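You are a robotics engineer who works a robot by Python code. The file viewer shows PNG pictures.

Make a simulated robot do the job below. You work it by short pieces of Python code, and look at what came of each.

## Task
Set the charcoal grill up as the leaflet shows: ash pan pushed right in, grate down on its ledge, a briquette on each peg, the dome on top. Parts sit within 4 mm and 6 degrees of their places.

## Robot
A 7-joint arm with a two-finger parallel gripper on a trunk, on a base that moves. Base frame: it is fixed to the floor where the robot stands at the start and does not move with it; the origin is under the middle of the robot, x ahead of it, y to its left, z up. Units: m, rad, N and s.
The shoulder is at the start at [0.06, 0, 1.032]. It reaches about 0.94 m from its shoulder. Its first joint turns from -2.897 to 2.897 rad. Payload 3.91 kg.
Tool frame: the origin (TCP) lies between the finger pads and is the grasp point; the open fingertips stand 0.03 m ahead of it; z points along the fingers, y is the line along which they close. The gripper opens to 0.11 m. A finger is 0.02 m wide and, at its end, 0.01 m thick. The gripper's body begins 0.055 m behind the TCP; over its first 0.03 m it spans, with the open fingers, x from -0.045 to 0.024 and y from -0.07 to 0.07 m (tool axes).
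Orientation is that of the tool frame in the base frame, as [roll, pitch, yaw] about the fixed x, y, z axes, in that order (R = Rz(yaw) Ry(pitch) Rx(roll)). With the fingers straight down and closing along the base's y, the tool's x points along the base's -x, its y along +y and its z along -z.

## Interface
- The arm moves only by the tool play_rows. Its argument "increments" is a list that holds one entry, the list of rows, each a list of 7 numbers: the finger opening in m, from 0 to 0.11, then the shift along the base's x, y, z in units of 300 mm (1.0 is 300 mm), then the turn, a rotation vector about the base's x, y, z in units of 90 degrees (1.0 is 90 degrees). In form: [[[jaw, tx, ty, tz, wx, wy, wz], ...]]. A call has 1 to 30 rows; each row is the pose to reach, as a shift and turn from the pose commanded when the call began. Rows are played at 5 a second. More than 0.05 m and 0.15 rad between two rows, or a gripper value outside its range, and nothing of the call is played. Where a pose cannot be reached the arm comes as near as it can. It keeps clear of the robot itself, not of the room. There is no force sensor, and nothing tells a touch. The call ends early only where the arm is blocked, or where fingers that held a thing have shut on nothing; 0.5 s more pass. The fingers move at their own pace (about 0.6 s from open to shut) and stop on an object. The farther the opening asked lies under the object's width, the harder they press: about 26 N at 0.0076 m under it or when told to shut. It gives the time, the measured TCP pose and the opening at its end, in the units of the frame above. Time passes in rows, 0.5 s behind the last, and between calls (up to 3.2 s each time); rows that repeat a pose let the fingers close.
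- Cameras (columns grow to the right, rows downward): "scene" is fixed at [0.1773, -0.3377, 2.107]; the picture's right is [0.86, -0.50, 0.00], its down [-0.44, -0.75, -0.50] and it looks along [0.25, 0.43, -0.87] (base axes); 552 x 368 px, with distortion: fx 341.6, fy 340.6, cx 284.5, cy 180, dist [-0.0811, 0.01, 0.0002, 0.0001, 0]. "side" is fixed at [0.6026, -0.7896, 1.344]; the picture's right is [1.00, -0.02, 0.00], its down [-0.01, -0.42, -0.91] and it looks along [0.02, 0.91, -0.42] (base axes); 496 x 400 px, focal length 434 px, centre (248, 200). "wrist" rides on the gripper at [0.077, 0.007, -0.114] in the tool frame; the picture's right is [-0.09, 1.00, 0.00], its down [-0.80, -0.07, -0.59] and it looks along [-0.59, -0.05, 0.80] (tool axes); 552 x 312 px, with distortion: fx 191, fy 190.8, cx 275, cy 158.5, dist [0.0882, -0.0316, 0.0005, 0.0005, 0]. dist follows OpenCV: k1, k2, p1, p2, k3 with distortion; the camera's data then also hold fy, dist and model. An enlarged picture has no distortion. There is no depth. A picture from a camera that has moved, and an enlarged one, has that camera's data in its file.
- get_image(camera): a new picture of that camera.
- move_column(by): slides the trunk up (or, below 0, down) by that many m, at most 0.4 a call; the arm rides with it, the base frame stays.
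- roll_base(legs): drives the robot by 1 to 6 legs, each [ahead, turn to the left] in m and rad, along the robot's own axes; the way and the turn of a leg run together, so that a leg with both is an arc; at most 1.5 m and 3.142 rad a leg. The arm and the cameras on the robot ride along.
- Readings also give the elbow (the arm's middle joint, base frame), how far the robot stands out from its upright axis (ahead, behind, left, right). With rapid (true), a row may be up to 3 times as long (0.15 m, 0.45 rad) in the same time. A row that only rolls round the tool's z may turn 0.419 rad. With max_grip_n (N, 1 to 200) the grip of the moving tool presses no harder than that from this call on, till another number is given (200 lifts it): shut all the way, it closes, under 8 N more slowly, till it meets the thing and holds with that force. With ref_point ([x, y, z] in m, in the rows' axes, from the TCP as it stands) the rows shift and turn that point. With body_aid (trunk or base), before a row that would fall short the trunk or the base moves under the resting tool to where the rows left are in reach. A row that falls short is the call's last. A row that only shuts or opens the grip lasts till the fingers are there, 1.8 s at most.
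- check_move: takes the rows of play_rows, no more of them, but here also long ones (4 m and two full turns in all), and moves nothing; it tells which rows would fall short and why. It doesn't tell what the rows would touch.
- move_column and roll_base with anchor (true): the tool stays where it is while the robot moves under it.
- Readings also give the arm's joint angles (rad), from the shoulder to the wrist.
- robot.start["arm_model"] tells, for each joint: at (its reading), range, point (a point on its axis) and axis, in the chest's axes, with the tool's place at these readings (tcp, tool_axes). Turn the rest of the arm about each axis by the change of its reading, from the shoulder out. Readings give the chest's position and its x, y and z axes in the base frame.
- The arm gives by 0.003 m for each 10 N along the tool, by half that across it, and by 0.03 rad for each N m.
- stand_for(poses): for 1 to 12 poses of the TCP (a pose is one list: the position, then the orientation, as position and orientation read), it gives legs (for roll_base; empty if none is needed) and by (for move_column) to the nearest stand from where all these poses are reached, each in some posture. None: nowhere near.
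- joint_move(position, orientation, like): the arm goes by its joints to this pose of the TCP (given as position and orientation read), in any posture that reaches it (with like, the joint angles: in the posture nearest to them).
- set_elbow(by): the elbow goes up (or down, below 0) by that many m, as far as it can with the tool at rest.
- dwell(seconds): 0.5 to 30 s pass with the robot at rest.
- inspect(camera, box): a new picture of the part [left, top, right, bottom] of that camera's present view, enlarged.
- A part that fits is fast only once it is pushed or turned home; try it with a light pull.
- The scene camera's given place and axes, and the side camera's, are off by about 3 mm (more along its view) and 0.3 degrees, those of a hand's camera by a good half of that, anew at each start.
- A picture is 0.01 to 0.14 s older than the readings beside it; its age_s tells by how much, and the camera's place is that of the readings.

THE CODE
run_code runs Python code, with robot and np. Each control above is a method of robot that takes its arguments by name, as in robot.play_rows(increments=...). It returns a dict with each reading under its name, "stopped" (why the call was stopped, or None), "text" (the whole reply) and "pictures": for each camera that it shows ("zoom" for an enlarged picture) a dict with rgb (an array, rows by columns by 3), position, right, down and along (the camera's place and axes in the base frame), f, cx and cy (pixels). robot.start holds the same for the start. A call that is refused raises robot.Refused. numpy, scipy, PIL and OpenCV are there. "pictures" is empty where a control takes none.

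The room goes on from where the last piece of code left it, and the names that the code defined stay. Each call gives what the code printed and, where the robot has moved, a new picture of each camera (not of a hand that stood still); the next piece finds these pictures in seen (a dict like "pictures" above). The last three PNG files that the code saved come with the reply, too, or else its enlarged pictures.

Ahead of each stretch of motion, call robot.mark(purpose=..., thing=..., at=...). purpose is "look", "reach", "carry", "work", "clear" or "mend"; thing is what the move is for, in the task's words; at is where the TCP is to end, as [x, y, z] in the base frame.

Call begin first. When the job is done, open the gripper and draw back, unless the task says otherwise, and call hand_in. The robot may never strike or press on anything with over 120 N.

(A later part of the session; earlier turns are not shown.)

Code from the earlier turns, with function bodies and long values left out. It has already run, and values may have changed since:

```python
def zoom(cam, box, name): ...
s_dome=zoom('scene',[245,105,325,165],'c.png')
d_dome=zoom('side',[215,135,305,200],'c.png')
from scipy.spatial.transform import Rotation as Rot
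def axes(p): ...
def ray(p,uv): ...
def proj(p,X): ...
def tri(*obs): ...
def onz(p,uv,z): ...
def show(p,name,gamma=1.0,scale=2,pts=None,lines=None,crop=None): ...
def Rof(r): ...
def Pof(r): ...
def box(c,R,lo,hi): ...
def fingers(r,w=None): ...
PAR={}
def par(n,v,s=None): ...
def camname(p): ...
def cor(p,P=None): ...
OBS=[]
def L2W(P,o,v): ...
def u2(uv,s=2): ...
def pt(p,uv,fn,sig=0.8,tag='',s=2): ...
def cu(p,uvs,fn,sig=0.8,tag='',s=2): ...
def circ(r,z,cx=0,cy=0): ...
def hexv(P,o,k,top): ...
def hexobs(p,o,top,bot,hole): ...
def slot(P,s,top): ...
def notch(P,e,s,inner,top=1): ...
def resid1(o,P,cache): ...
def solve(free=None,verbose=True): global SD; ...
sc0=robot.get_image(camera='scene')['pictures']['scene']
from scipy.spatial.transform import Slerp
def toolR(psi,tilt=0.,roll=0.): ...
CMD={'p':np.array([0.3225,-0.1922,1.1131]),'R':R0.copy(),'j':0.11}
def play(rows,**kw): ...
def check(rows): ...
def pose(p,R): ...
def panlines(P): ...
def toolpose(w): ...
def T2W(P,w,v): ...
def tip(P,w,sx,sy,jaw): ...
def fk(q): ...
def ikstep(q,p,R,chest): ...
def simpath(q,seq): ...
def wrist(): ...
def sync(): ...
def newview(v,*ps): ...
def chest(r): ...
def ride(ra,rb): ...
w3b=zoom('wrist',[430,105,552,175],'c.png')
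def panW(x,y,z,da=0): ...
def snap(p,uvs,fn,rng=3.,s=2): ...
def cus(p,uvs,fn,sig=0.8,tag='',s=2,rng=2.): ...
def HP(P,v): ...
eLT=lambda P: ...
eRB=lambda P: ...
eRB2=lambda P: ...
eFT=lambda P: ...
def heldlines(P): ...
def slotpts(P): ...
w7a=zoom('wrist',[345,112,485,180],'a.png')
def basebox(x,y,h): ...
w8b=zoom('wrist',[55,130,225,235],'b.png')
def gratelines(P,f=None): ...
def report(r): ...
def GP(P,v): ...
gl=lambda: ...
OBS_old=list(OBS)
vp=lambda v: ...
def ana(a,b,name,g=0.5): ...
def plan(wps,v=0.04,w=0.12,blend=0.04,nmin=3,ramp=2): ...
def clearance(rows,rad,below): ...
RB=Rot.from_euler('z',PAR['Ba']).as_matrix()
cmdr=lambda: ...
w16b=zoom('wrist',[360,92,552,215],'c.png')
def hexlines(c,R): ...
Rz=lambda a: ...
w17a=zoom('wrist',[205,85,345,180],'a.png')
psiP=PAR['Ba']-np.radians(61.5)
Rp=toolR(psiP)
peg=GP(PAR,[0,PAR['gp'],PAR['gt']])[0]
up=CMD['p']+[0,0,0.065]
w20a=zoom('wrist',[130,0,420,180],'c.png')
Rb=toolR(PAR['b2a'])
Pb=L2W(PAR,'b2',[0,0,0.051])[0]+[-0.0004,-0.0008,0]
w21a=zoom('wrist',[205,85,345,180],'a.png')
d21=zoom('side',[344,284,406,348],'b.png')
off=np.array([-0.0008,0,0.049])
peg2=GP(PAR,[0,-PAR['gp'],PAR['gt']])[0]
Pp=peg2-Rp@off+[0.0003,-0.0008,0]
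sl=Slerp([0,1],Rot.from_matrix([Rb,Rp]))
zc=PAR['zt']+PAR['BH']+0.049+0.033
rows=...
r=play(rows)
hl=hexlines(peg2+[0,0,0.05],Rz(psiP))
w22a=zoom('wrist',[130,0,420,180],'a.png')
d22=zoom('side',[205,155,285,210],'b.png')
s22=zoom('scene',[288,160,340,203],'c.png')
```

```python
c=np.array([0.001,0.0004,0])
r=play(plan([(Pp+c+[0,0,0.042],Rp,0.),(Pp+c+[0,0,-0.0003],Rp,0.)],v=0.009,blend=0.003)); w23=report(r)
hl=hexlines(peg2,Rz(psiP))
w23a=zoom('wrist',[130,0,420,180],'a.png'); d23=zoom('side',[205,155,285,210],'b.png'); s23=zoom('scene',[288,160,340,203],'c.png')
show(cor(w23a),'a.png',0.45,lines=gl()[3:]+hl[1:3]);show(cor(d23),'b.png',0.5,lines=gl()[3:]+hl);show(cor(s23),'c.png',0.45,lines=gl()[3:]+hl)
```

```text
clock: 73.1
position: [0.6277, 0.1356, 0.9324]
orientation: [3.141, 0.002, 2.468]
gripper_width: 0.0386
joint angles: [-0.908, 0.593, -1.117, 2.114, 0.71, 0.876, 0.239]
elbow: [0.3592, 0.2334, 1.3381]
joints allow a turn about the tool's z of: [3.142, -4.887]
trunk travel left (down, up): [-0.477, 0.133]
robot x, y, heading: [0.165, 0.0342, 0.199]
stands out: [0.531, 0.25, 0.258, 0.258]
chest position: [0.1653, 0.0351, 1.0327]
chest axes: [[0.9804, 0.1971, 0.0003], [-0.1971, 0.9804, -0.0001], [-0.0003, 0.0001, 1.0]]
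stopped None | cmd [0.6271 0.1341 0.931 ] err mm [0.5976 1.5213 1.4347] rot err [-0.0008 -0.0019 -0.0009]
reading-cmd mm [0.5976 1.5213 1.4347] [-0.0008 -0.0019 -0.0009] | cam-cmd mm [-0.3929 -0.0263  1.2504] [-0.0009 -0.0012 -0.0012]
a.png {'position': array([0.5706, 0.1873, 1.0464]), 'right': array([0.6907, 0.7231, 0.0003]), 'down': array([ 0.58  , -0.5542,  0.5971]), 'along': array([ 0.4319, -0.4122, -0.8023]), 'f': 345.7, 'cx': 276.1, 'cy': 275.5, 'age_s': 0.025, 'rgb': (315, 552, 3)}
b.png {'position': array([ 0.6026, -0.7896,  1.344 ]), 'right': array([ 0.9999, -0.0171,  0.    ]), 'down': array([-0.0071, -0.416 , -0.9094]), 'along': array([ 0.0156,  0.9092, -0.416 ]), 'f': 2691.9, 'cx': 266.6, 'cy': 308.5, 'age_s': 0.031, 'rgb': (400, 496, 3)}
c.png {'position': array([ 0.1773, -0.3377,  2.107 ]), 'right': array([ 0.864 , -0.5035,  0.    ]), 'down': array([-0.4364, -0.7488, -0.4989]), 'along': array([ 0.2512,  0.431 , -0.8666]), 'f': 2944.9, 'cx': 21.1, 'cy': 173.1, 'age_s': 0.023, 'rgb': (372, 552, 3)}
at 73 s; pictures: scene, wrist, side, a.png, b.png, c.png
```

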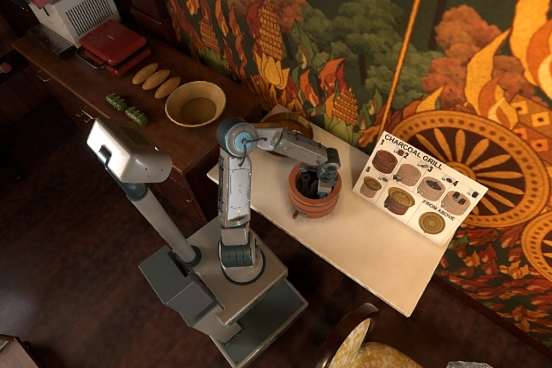

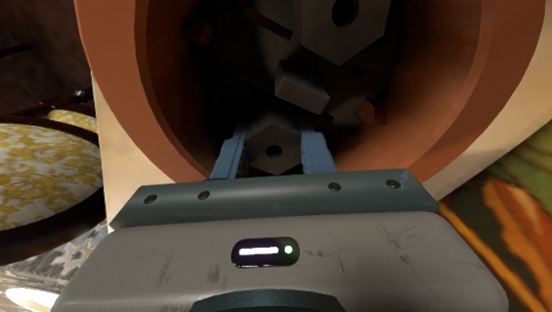

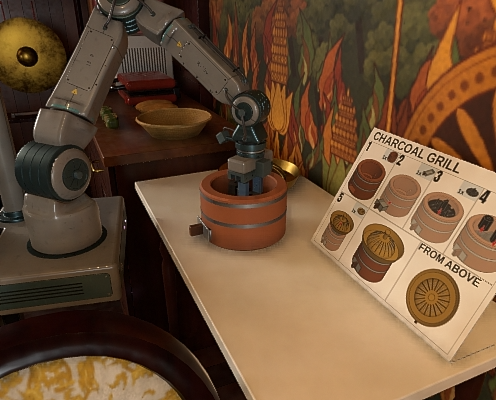

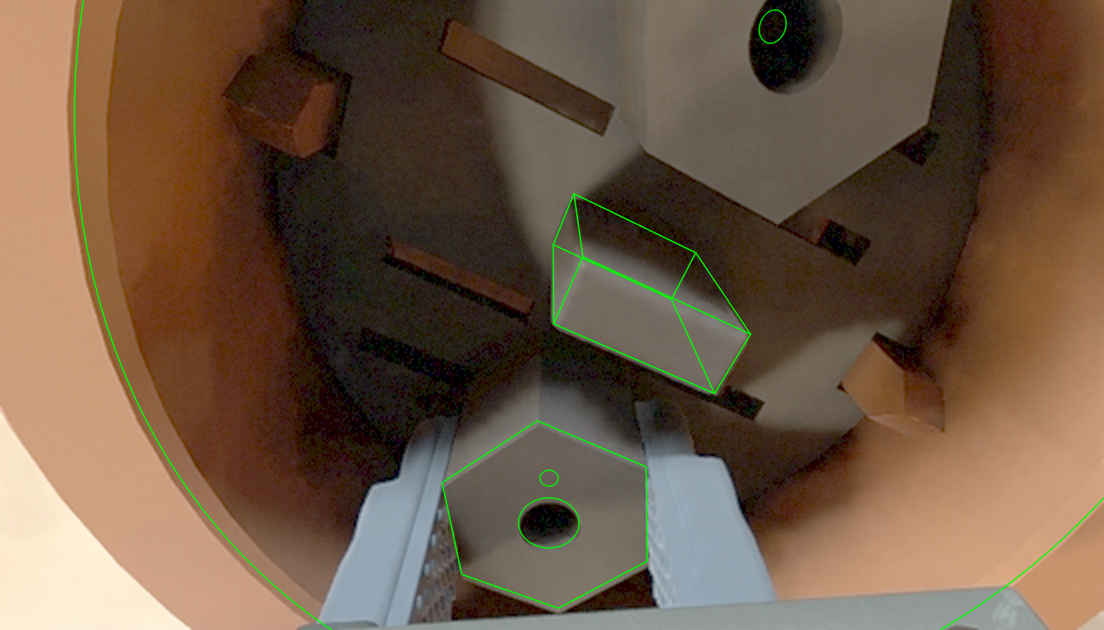

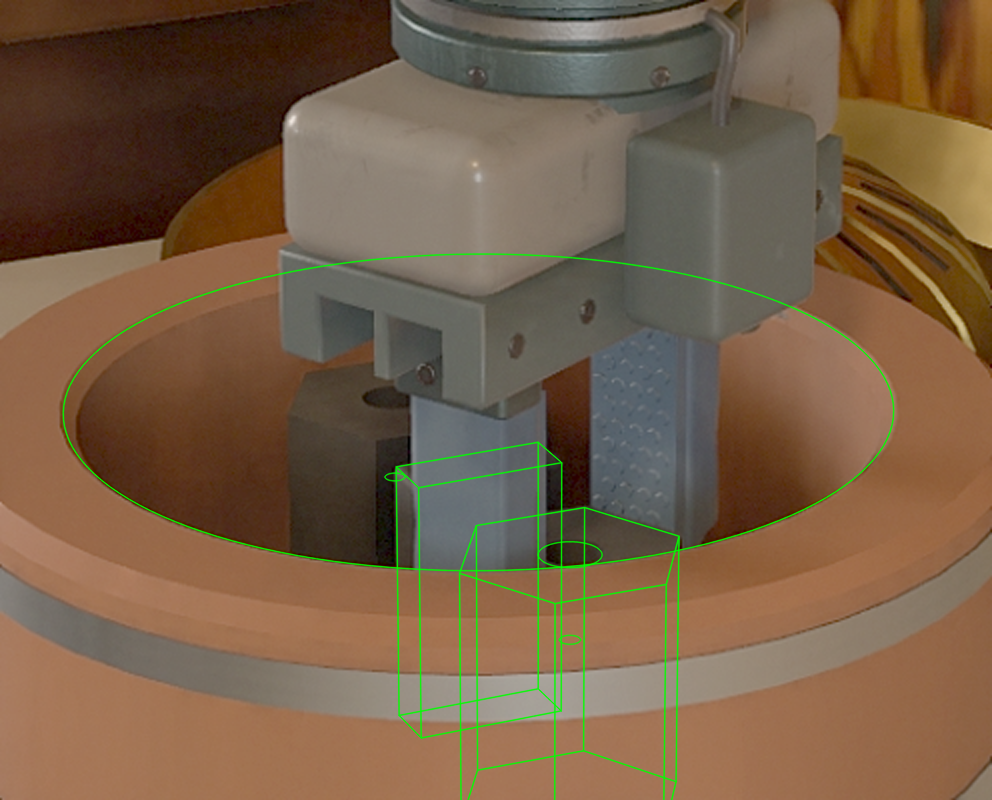

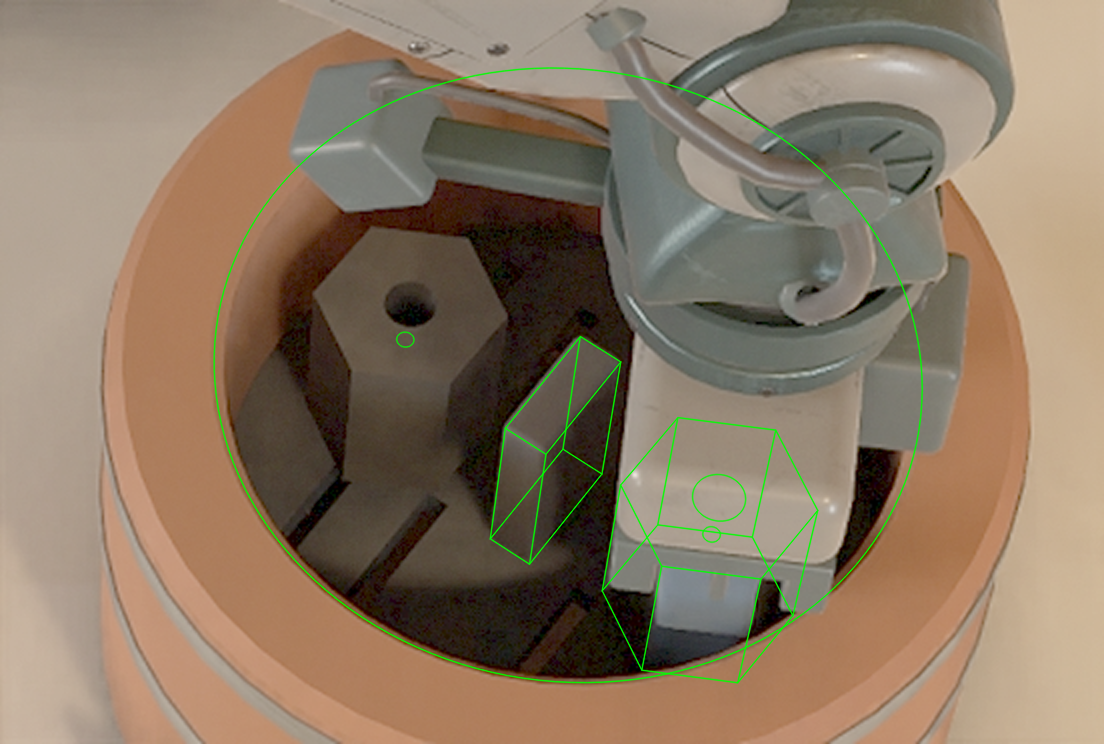

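```python
up=CMD['p']+[0,0,0.068]
robot.mark(purpose='clear',thing='briquette',at=[float(x) for x in up])
CMD['j']=0.0455
r=play([[0.0455,0,0,0,0,0,0]]+plan([(up,Rp,0.0455)],v=0.02))
show(s_dome,'a.png',0.5);show(d_dome,'b.png',0.5);show(w3b,'c.png',0.45)
```

```text
clock: 75.2
position: [0.6261, 0.1356, 0.9981]
orientation: [3.141, 0.0, 2.468]
gripper_width: 0.0455
joint angles: [-1.033, 0.503, -1.272, 2.044, 0.571, 1.014, 0.347]
elbow: [0.3226, 0.2173, 1.3617]
joints allow a turn about the tool's z of: [3.142, -3.84]
trunk travel left (down, up): [-0.477, 0.133]
robot x, y, heading: [0.1649, 0.0342, 0.199]
stands out: [0.53, 0.25, 0.258, 0.258]
chest position: [0.1656, 0.0353, 1.0326]
chest axes: [[0.9804, 0.197, -0.0001], [-0.197, 0.9804, -0.0003], [0.0, 0.0003, 1.0]]
stopped None | cmd [0.6271 0.1341 0.999 ] err mm [-1.0024  1.5213 -0.8653] rot err [ 0.0005 -0.0004 -0.0009]
at 75 s; pictures: scene, wrist, side, a.png, b.png, c.png
```

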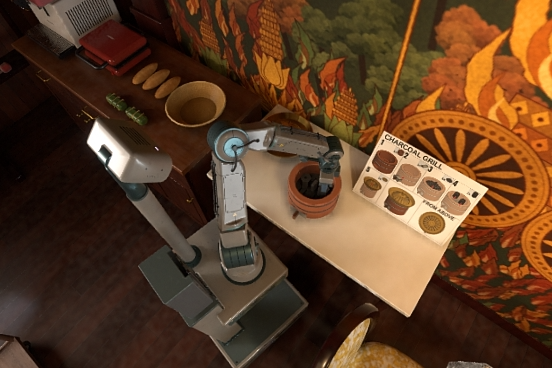

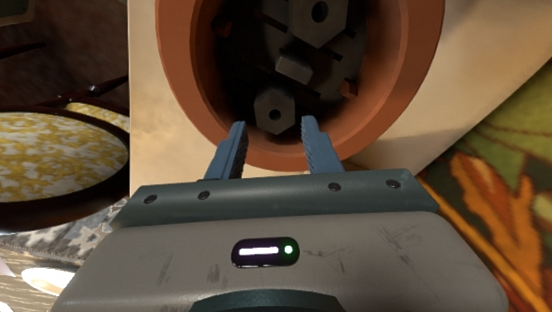

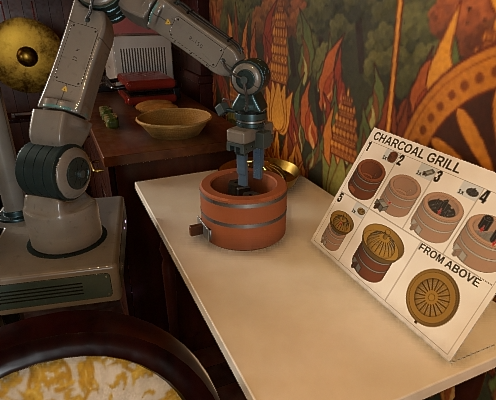

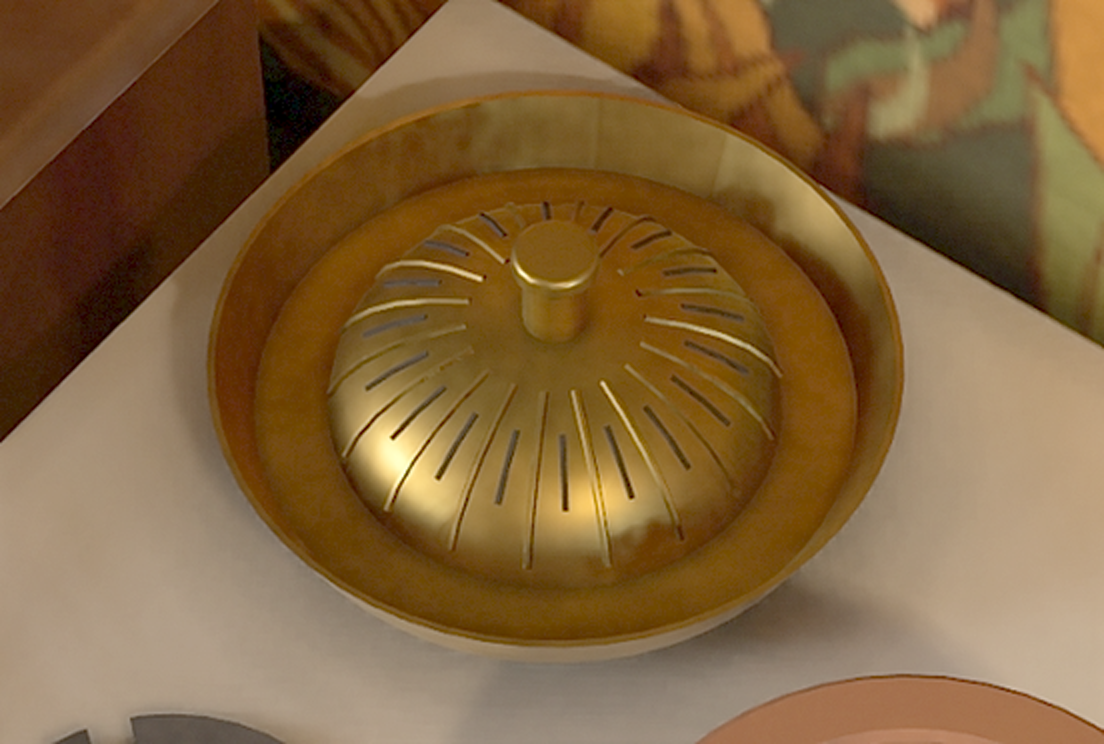

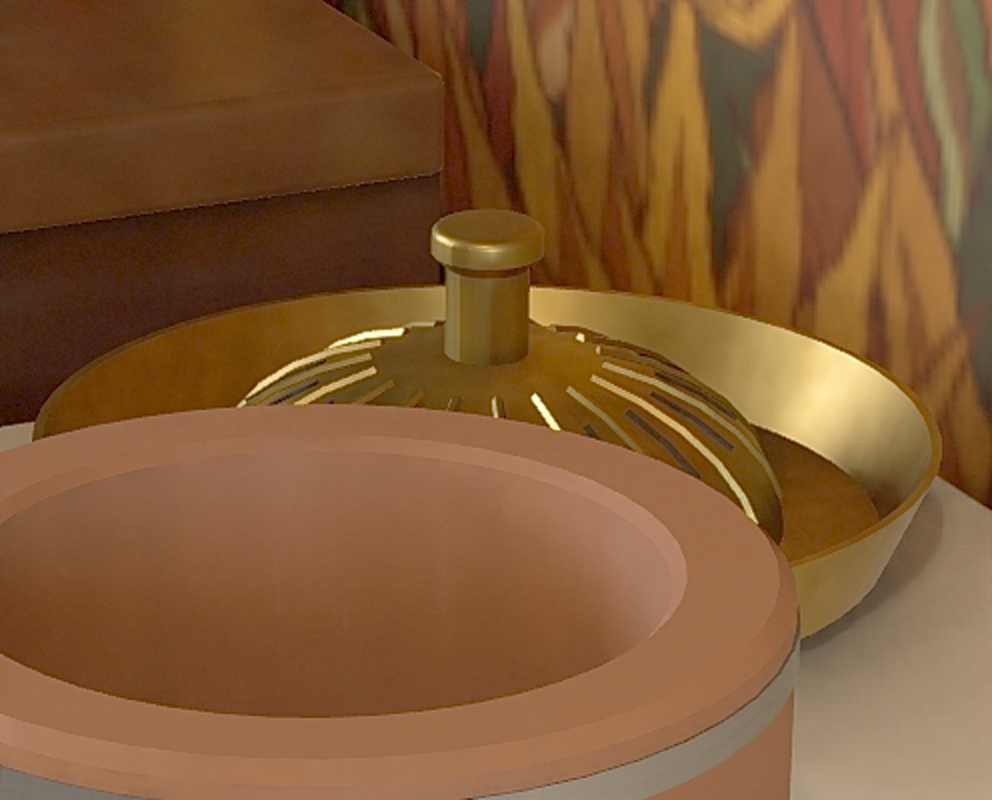

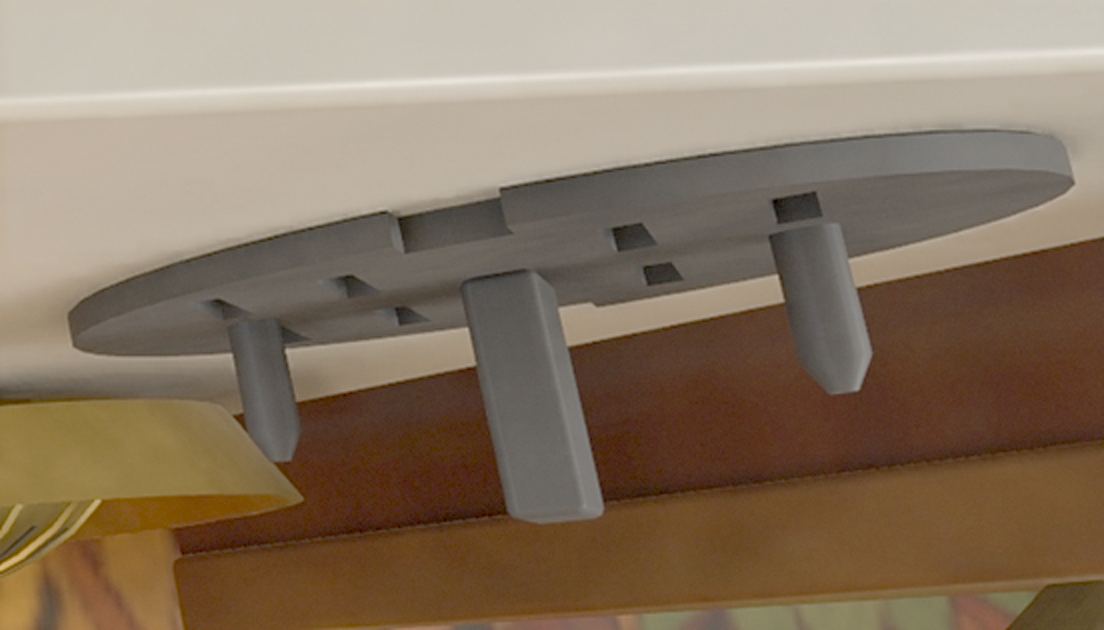

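```python
OBS[:]=[o for o in OBS_old if o[5]=='d']
newview('v16',w16b)
for n,v in dict(dR=.125,dRz=.045,dRb=.11,dzb=.01,dkr=.0155,dsr=.0115,dsz=.068,dslr=.066,dslz=.045,dsla=0.).items(): par(n,v,0.05)
rim=lambda P:L2W(P,'d',circ(P['dR'],P['dRz'])); bot=lambda P:L2W(P,'d',circ(P['dRb'],P['dzb']))
cus(s_dome,[(207,365),(904,365),(555,90),(555,646),(330,156),(780,158),(300,556),(815,555)],rim,1,'d')
cus(d_dome,[(942,450),(300,298),(700,304),(100,356),(860,354),(45,408)],rim,1,'d')
cus(w7a,[(1029,265),(700,258),(400,293),(150,338),(900,324)],rim,1,'d')
cus(w7a,[(740,128),(500,150),(250,199),(80,249)],bot,1,'d')
cus(w3b,[(100,399),(20,403)],bot,1,'d');cus(w3b,[(100,498),(20,505),(302,499)],rim,1,'d')
cus(s_dome,[(555,662),(470,650),(640,650)],bot,1.5,'d')
cus(w8b,[(110,290),(250,103),(200,485),(330,585)],rim,1,'d');cus(w8b,[(580,48),(800,95)],bot,1.5,'d')
cus(w16b,[(978,210),(740,53),(900,97),(900,400),(780,505)],rim,1,'d')
cu(d_dome,[(430,243),(545,243)],lambda P:L2W(P,'d',circ(P['dkr'],P['dH']-0.004)),1,'d')
cu(d_dome,[(444.5,350),(486,365),(528,350)],lambda P:L2W(P,'d',circ(P['dsr'],P['dsz'])),1,'d')
solve(['dx','dy','dH','dR','dRz','dRb','dzb','dkr','dsr','dsz']+vp('v7')+vp('v16'))
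# azimuths of the slits (between the ribs)
for uv in [(563,434),(516,431),(475,414),(608,427),(645,406),(672,378),(444,388)]:
    q=onz(cor(s_dome),u2(uv),PAR['zt']+0.058); print(np.degrees(np.arctan2(q[1]-PAR['dy'],q[0]-PAR['dx'])-PAR['Ba'])%18,np.hypot(q[1]-PAR['dy'],q[0]-PAR['dx']))
print('cabinet corner',tri((cor(d_dome),u2((441,76))),(cor(s_dome),u2((262,-60)))), onz(cor(sc0),u2((521,195)),0.93))
def domelines(c,R=np.eye(3)):
    P=PAR; return [l@R.T+c for l in (circ(P['dR'],P['dRz']),circ(P['dRb'],P['dzb']),circ(P['dkr'],P['dH']),circ(P['dsr'],P['dsz']))]
dc=L2W(PAR,'d',[0,0,0])[0]
show(cor(s_dome),'a.png',0.5,lines=domelines(dc));show(cor(w7a),'b.png',0.5,lines=domelines(dc)+[L2W(PAR,'d',circ(0.075,0))])
l5=zoom('side',[318,205,408,292],'c.png');show(l5,'c.png',0.6)
```

```text
cost 13.511983890397893 73
dx=0.6609±0.2; dy=0.4930±0.4; dH=0.1005±0.8; dR=0.1292±0.3; dRz=0.0394±0.3; dRb=0.1154±0.7; dzb=0.0083±0.4; dkr=0.0163±0.5; dsr=0.0119±0.4; dsz=0.0638±0.6
4.506769378885366 0.048892642230221536
2.4874052853390083 0.04945922887887753
0.8831260436139985 0.0491866553006251
5.93628374205116 0.04961239894854836
7.215231313022173 0.048939026525901826
8.247764645710333 0.04894802172882976
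17.6538431994573 0.049115483438247905
cabinet corner (array([0.6517, 0.6955, 0.9025]), [array([0.0032, 0.0003, 0.0015]), array([-0.0032, -0.0003, -0.0015])]) [0.6408 0.6893 0.93  ]
c.png {'position': array([ 0.6026, -0.7896,  1.344 ]), 'right': array([ 0.9999, -0.0171,  0.    ]), 'down': array([-0.0071, -0.416 , -0.9094]), 'along': array([ 0.0156,  0.9092, -0.416 ]), 'f': 1996.2, 'cx': -280.7, 'cy': -23.0, 'age_s': 0.025, 'rgb': (400, 496, 3)}
at 75 s; pictures: a.png, b.png, c.png
```

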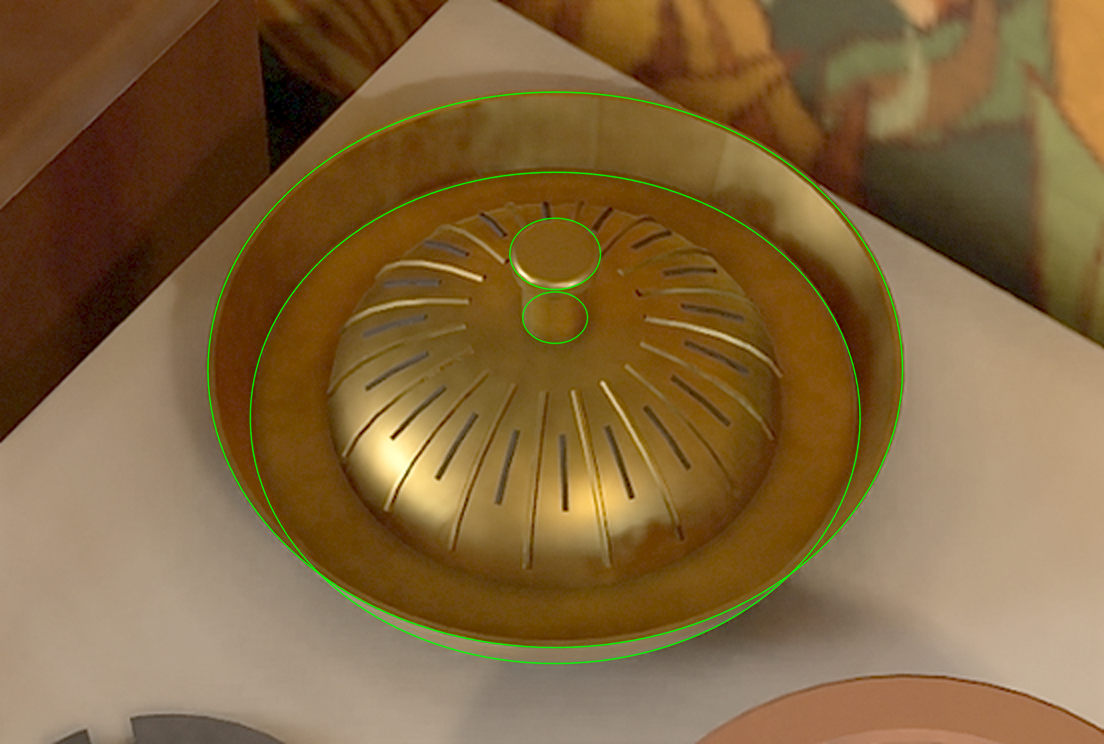

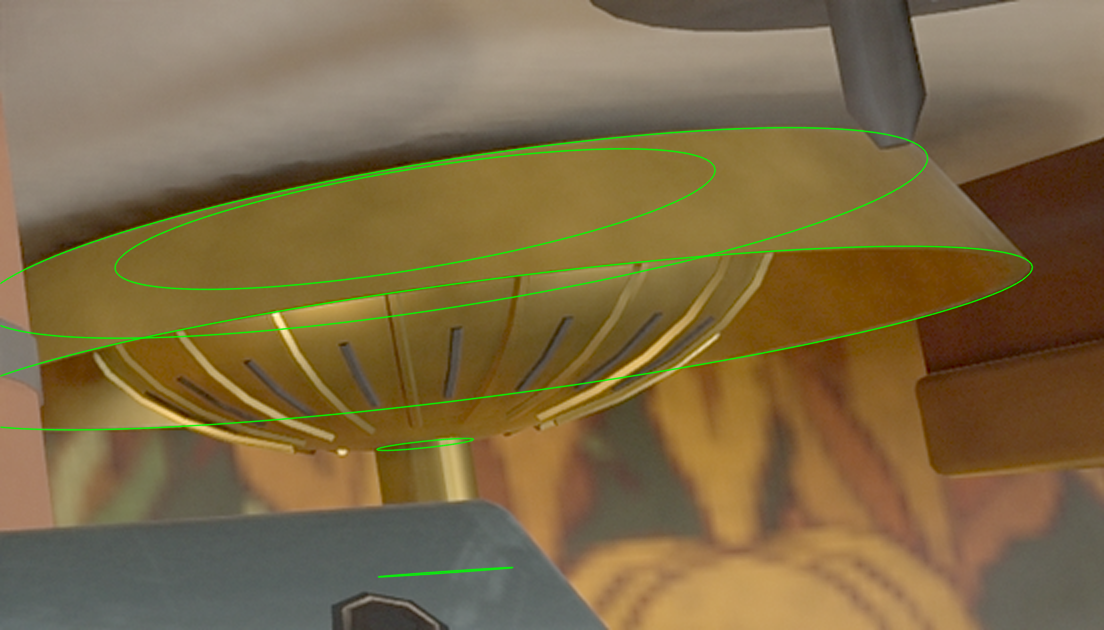

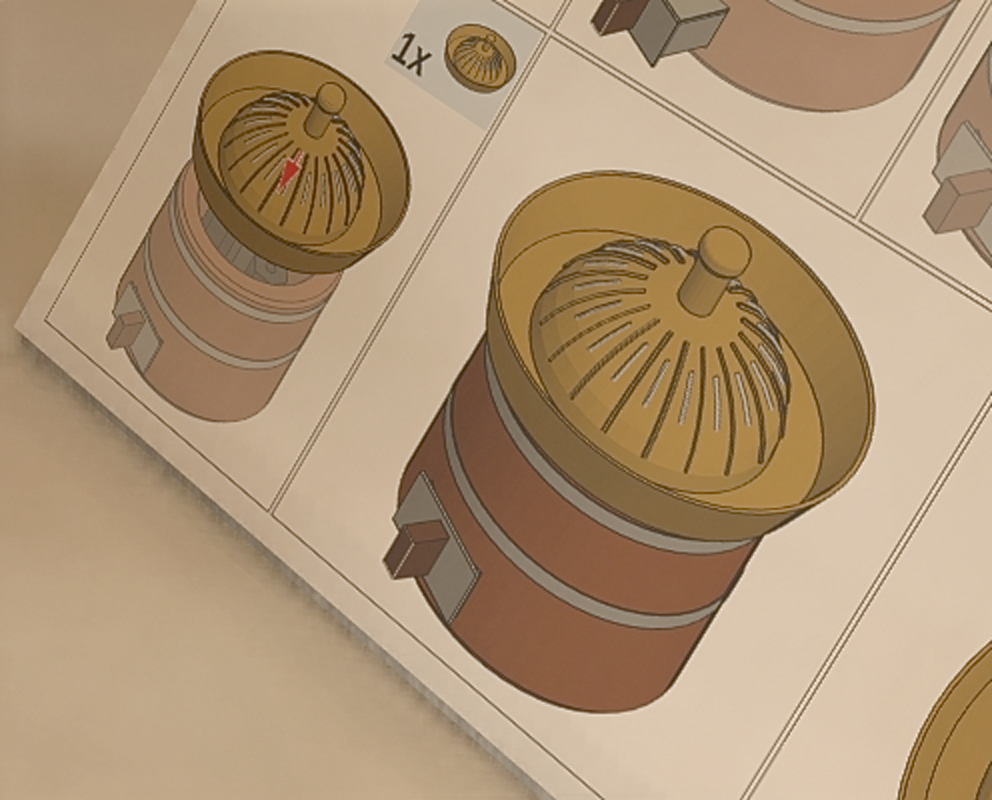

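```python
Rd=Rp.copy(); Pd=L2W(PAR,'d',[0,0,0.0995])[0]+[0.0003,-0.0008,0]
robot.mark(purpose='reach',thing='dome',at=[float(x) for x in Pd])
rows=plan([(np.r_[Pd[:2],1.005],Rd,0.056),(Pd,Rd,0.056)],v=0.036,blend=0.05,ramp=3); check(rows)
r=play(rows); w24=report(r)
w24a=zoom('wrist',[205,95,345,180],'a.png'); d24=zoom('side',[232,135,286,178],'b.png'); s24=zoom('scene',[284,160,346,222],'c.png')
show(cor(w24a),'a.png',0.5,lines=domelines(dc)[2:]);show(cor(d24),'b.png',0.5,lines=domelines(dc)[2:])
show(cor(s24),'c.png',0.45,lines=hexlines(peg,RB)[1:3]+hexlines(peg2,RB)[1:3]+heldlines(PAR)[6:])
```

```text
15 every row is in reach
clock: 78.7
position: [0.6619, 0.4936, 0.9175]
orientation: [-3.141, -0.004, 2.466]
gripper_width: 0.0545
joint angles: [-1.093, 1.03, -0.97, 1.276, 0.845, 1.253, 0.983]
elbow: [0.3498, 0.3614, 1.208]
joints allow a turn about the tool's z of: [2.094, -4.887]
trunk travel left (down, up): [-0.477, 0.133]
robot x, y, heading: [0.1649, 0.0342, 0.199]
stands out: [0.636, 0.25, 0.441, 0.258]
chest position: [0.1645, 0.035, 1.0307]
chest axes: [[0.9804, 0.197, -0.0001], [-0.197, 0.9804, -0.0003], [0.0, 0.0003, 1.0]]
stopped None | cmd [0.6612 0.4922 0.9193] err mm [ 0.6852  1.3542 -1.7884] rot err [ 0.002   0.0035 -0.0029]
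reading-cmd mm [ 0.6852  1.3542 -1.7884] [ 0.002   0.0035 -0.0029] | cam-cmd mm [-0.5578  1.1459 -0.6975] [ 0.0032  0.0025 -0.0016]
a.png {'position': array([0.605 , 0.5462, 1.0332]), 'right': array([0.691 , 0.7228, 0.0006]), 'down': array([ 0.5819, -0.5569,  0.5926]), 'along': array([ 0.4287, -0.4091, -0.8055]), 'f': 711.0, 'cx': 276.1, 'cy': 234.3, 'age_s': 0.028, 'rgb': (315, 552, 3)}
b.png {'position': array([ 0.6026, -0.7896,  1.344 ]), 'right': array([ 0.9999, -0.0171,  0.    ]), 'down': array([-0.0071, -0.416 , -0.9094]), 'along': array([ 0.0156,  0.9092, -0.416 ]), 'f': 3988.0, 'cx': 147.0, 'cy': 599.6, 'age_s': 0.033, 'rgb': (400, 496, 3)}
c.png {'position': array([ 0.1773, -0.3377,  2.107 ]), 'right': array([ 0.864 , -0.5035,  0.    ]), 'down': array([-0.4364, -0.7488, -0.4989]), 'along': array([ 0.2512,  0.431 , -0.8666]), 'f': 2038.7, 'cx': 93.3, 'cy': 119.8, 'age_s': 0.026, 'rgb': (372, 552, 3)}
at 79 s; pictures: scene, wrist, side, a.png, b.png, c.png
```

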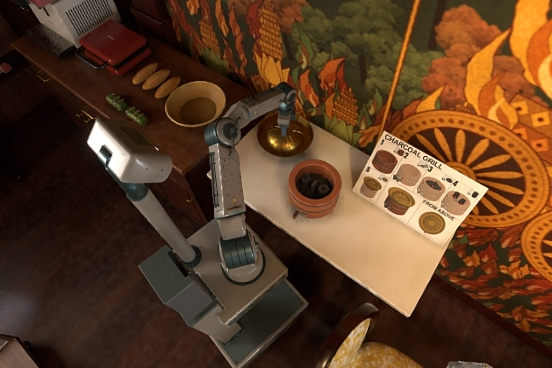

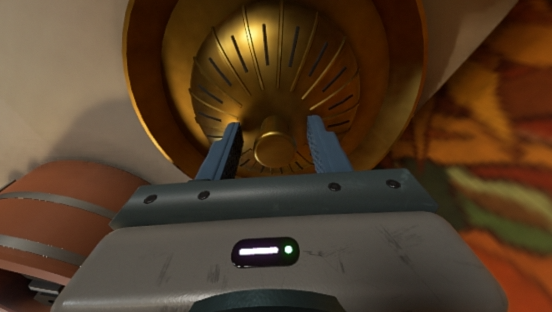

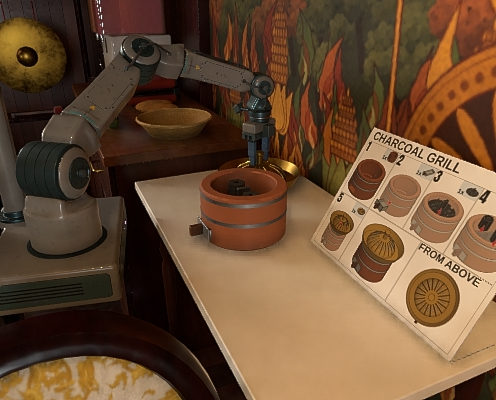

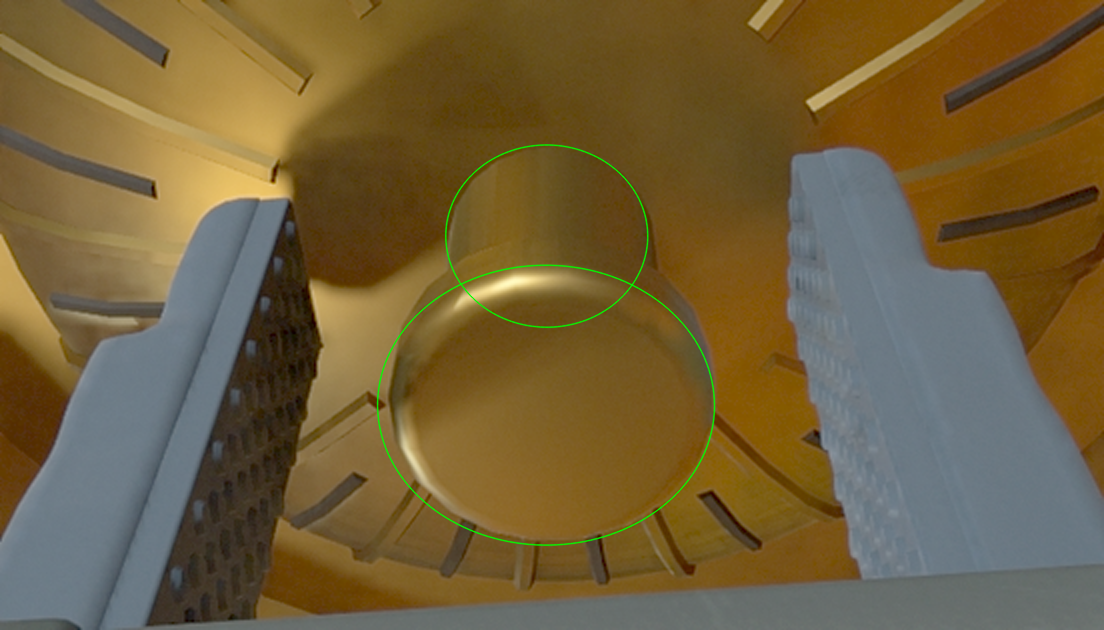

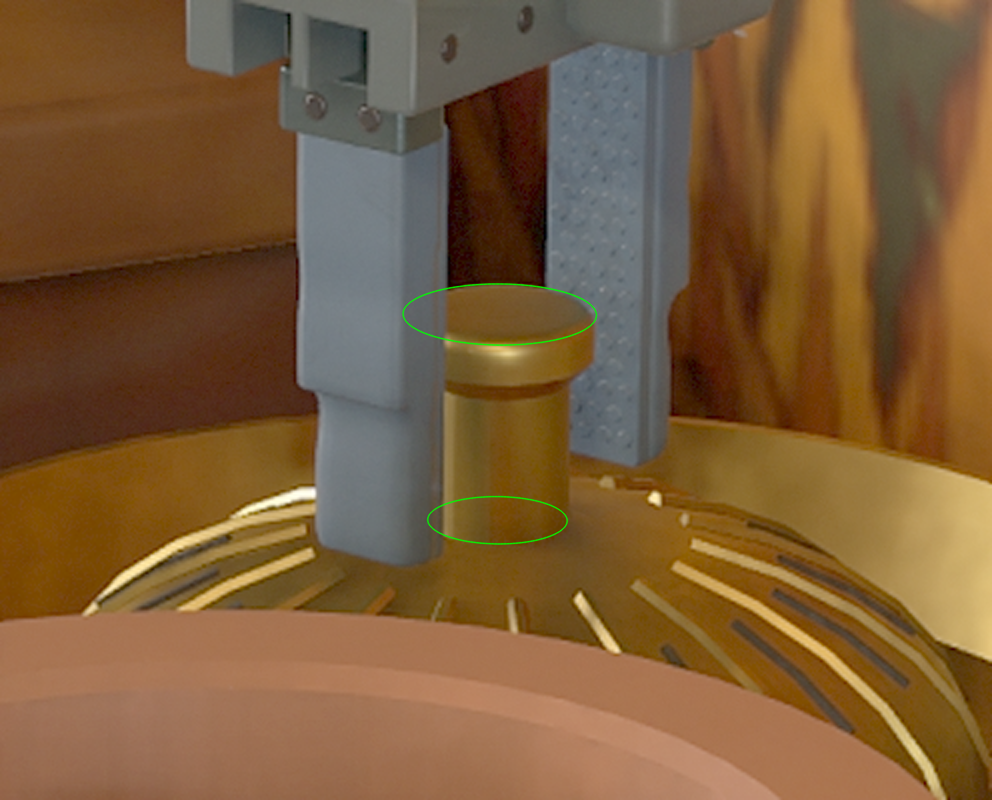

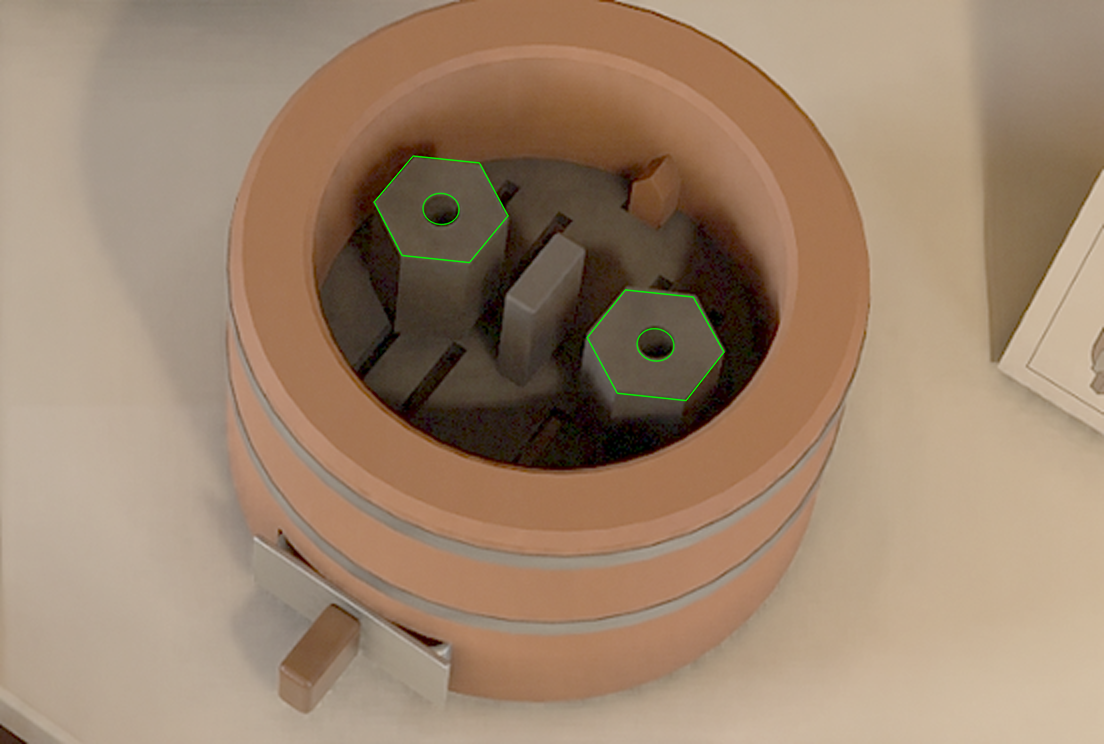

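```python
CMD['j']=0.
r=play([[0.,0,0,0,0,0,0]])
ref=wrist()
Pdp=L2W(PAR,'B',[0,0,PAR['BH']-PAR['dzb']+0.0995])[0]+[0.0003,-0.0008,0]
robot.mark(purpose='carry',thing='dome',at=[float(x) for x in Pdp])
r=play(plan([(Pd+[0,0,0.03],Rd,0.)],v=0.01,ramp=3)); w25=report(r)
ana(ref,w25,'a.png',0.6)
d25=zoom('side',[215,130,305,195],'b.png'); show(cor(d25),'b.png',0.5,lines=domelines(dc+[0,0,0.03]))
```

```text
clock: 79.6
position: [0.6619, 0.4939, 0.9175]
orientation: [3.14, -0.004, 2.466]
gripper_width: 0.0312
joint angles: [-1.093, 1.031, -0.97, 1.274, 0.845, 1.253, 0.984]
elbow: [0.3465, 0.3626, 1.2086]
joints allow a turn about the tool's z of: [2.094, -4.887]
trunk travel left (down, up): [-0.477, 0.133]
robot x, y, heading: [0.1649, 0.0342, 0.199]
stands out: [0.636, 0.25, 0.441, 0.258]
chest position: [0.1644, 0.0349, 1.0307]
chest axes: [[0.9804, 0.197, 0.0], [-0.197, 0.9804, -0.0002], [0.0, 0.0002, 1.0]]
stopped None | cmd [0.6612 0.4922 0.9193] err mm [ 0.6852  1.6542 -1.7884] rot err [ 0.0037  0.0021 -0.0029]
clock: 81.5
position: [0.6619, 0.4935, 0.9489]
orientation: [-3.141, -0.004, 2.466]
gripper_width: 0.0312
joint angles: [-1.094, 0.991, -0.984, 1.251, 0.812, 1.302, 1.004]
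elbow: [0.3449, 0.3548, 1.2208]
joints allow a turn about the tool's z of: [2.094, -4.887]
trunk travel left (down, up): [-0.477, 0.133]
robot x, y, heading: [0.1649, 0.0342, 0.199]
stands out: [0.636, 0.25, 0.441, 0.258]
chest position: [0.1649, 0.0353, 1.0307]
chest axes: [[0.9804, 0.197, -0.0006], [-0.197, 0.9804, -0.0005], [0.0005, 0.0006, 1.0]]
stopped None | cmd [0.6612 0.4922 0.9493] err mm [ 0.6852  1.2542 -0.3884] rot err [ 0.002   0.0035 -0.0029]
reading-cmd mm [ 0.6852  1.2542 -0.3884] [ 0.002   0.0035 -0.0029] | cam-cmd mm [ 0.6496  0.9698 -2.1018] [ 0.004   0.0036 -0.003 ]
b.png {'position': array([ 0.6026, -0.7896,  1.344 ]), 'right': array([ 0.9999, -0.0171,  0.    ]), 'down': array([-0.0071, -0.416 , -0.9094]), 'along': array([ 0.0156,  0.9092, -0.416 ]), 'f': 2392.8, 'cx': 181.9, 'cy': 406.7, 'age_s': 0.026, 'rgb': (400, 496, 3)}
at 81 s; pictures: scene, wrist, side, a.png, b.png
```

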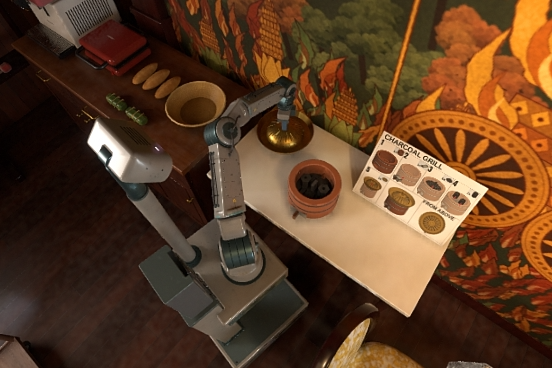

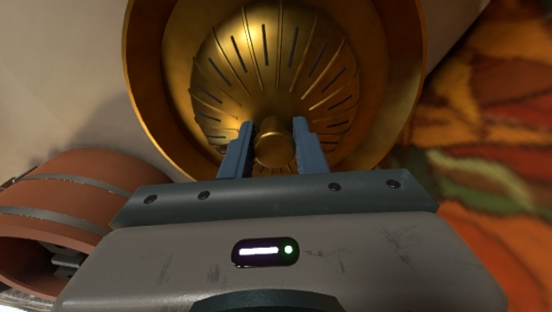

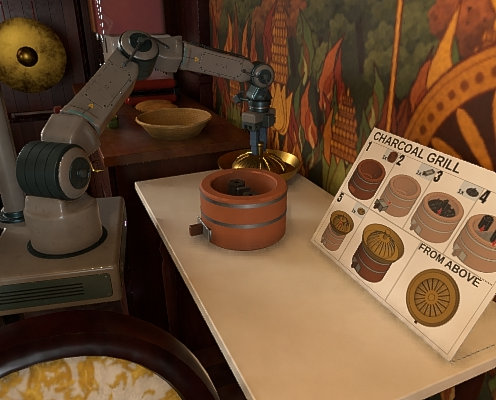

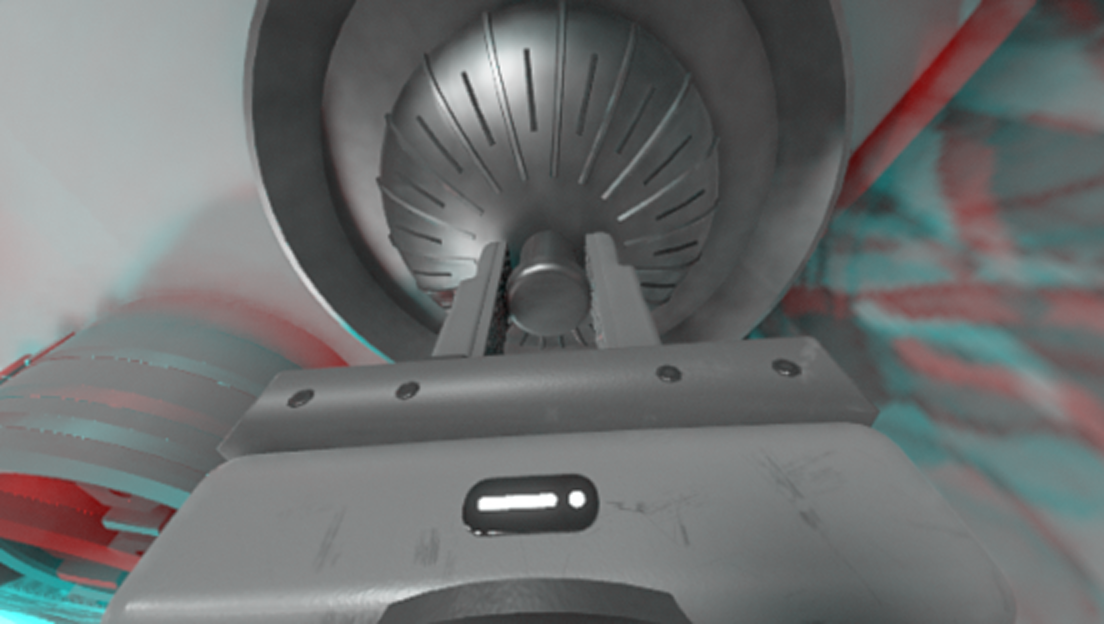

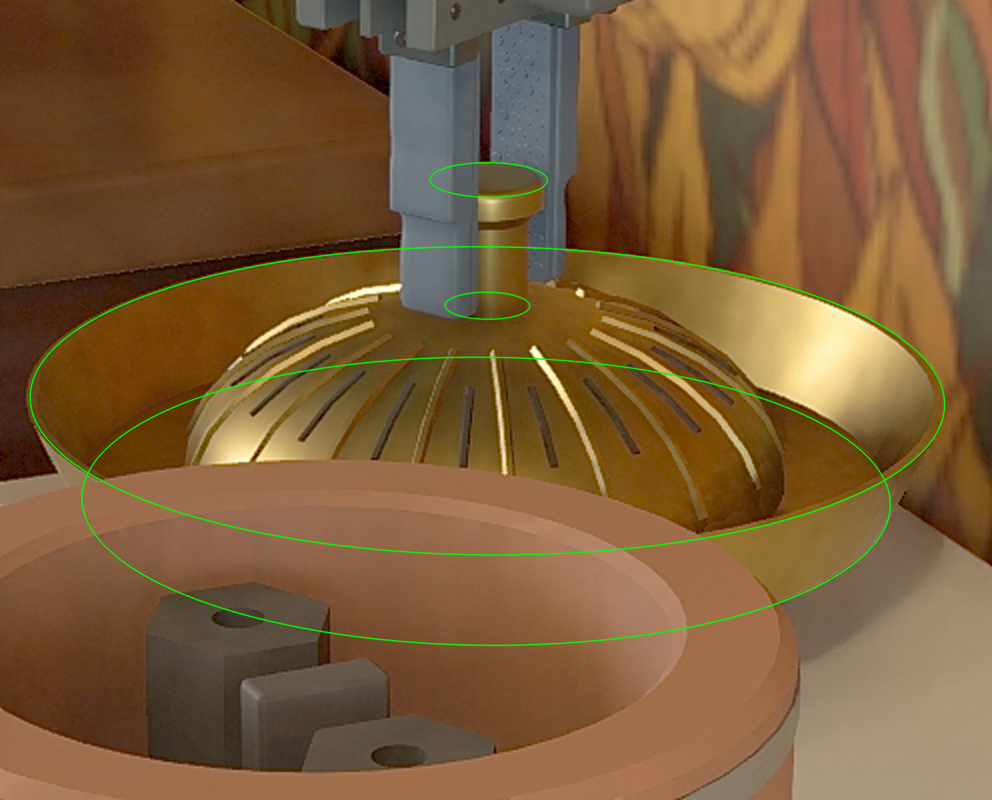

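```python
zc=PAR['zt']+PAR['BH']+0.0995+0.032
rows=plan([(np.r_[Pd[:2],zc+0.004],Rd,0.),(np.r_[Pdp[:2],zc-0.004],Rd,0.),(Pdp+[0,0,0.018],Rd,0.)],v=0.023,blend=[0.085,0.03],ramp=4)
clearance(rows,0.129,0.0995); check(rows)
r=play(rows); w26=report(r)
dcp=L2W(PAR,'B',[0,0,PAR['BH']-PAR['dzb']])[0]
d26=zoom('side',[183,135,305,235],'a.png'); s26=zoom('scene',[280,142,356,222],'b.png')
show(cor(d26),'a.png',0.55,lines=domelines(dcp+[0,0,0.018]));show(cor(s26),'b.png',0.55,lines=domelines(dcp+[0,0,0.018]));ana(ref,w26,'c.png',0.6)
```

```text
[0.6612 0.4922 0.952 ] gap side 0.088 over rim -0.097
[0.6612 0.4922 0.9602] gap side 0.088 over rim -0.088
[0.6612 0.4922 0.9739] gap side 0.088 over rim -0.075
[0.6612 0.4922 0.993 ] gap side 0.088 over rim -0.056
[0.6611 0.4914 1.0148] gap side 0.087 over rim -0.034
[0.6604 0.487  1.0362] gap side 0.083 over rim -0.012
[0.6588 0.4774 1.0556] gap side 0.073 over rim 0.007
[0.6563 0.4617 1.0703] gap side 0.057 over rim 0.022
[0.6532 0.442  1.079 ] gap side 0.037 over rim 0.030
[0.6497 0.4207 1.0823] gap side 0.015 over rim 0.034
[0.6463 0.3991 1.0823] gap side -0.006 over rim 0.034
[0.6428 0.3776 1.0818] gap side -0.028 over rim 0.033
[0.6394 0.356  1.0812] gap side -0.050 over rim 0.033
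[0.6359 0.3344 1.0807] gap side -0.072 over rim 0.032
[0.6325 0.3129 1.0801] gap side -0.094 over rim 0.032
[0.629  0.2913 1.0796] gap side -0.116 over rim 0.031
[0.6255 0.2697 1.0791] gap side -0.137 over rim 0.030
[0.6221 0.2481 1.0785] gap side -0.159 over rim 0.030
[0.6186 0.2266 1.078 ] gap side -0.181 over rim 0.029
[0.6152 0.205  1.0774] gap side -0.203 over rim 0.029
[0.6122 0.1863 1.0754] gap side -0.222 over rim 0.027
[0.6103 0.1748 1.0688] gap side -0.234 over rim 0.020
[0.61   0.1727 1.061 ] gap side -0.234 over rim 0.012
[0.61   0.1727 1.0583] gap side -0.234 over rim 0.010
24 every row is in reach
clock: 86.7
position: [0.6099, 0.1727, 1.0579]
orientation: [-3.141, -0.004, 2.466]
gripper_width: 0.0312
joint angles: [-1.248, 0.386, -1.377, 1.97, 0.424, 1.133, 0.571]
elbow: [0.2782, 0.1911, 1.3819]
joints allow a turn about the tool's z of: [3.142, -3.84]
trunk travel left (down, up): [-0.477, 0.133]
robot x, y, heading: [0.1649, 0.0342, 0.199]
stands out: [0.522, 0.25, 0.258, 0.258]
chest position: [0.1646, 0.0355, 1.0317]
chest axes: [[0.9804, 0.1971, -0.0004], [-0.1971, 0.9804, -0.0001], [0.0004, 0.0002, 1.0]]
stopped None | cmd [0.61   0.1727 1.0583] err mm [-0.0903  0.0031 -0.3953] rot err [ 0.002   0.0035 -0.0029]
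reading-cmd mm [-0.0903  0.0031 -0.3953] [ 0.002   0.0035 -0.0029] | cam-cmd mm [0.0039 0.2297 0.4006] [ 0.0037  0.0038 -0.002 ]
a.png {'position': array([ 0.6026, -0.7896,  1.344 ]), 'right': array([ 0.9999, -0.0171,  0.    ]), 'down': array([-0.0071, -0.416 , -0.9094]), 'along': array([ 0.0156,  0.9092, -0.416 ]), 'f': 1736.7, 'cx': 264.0, 'cy': 260.0, 'age_s': 0.046, 'rgb': (400, 496, 3)}
b.png {'position': array([ 0.1773, -0.3377,  2.107 ]), 'right': array([ 0.864 , -0.5035,  0.    ]), 'down': array([-0.4364, -0.7488, -0.4989]), 'along': array([ 0.2512,  0.431 , -0.8666]), 'f': 1578.3, 'cx': 120.5, 'cy': 176.8, 'age_s': 0.038, 'rgb': (372, 552, 3)}
at 87 s; pictures: scene, wrist, side, a.png, b.png, c.png
```

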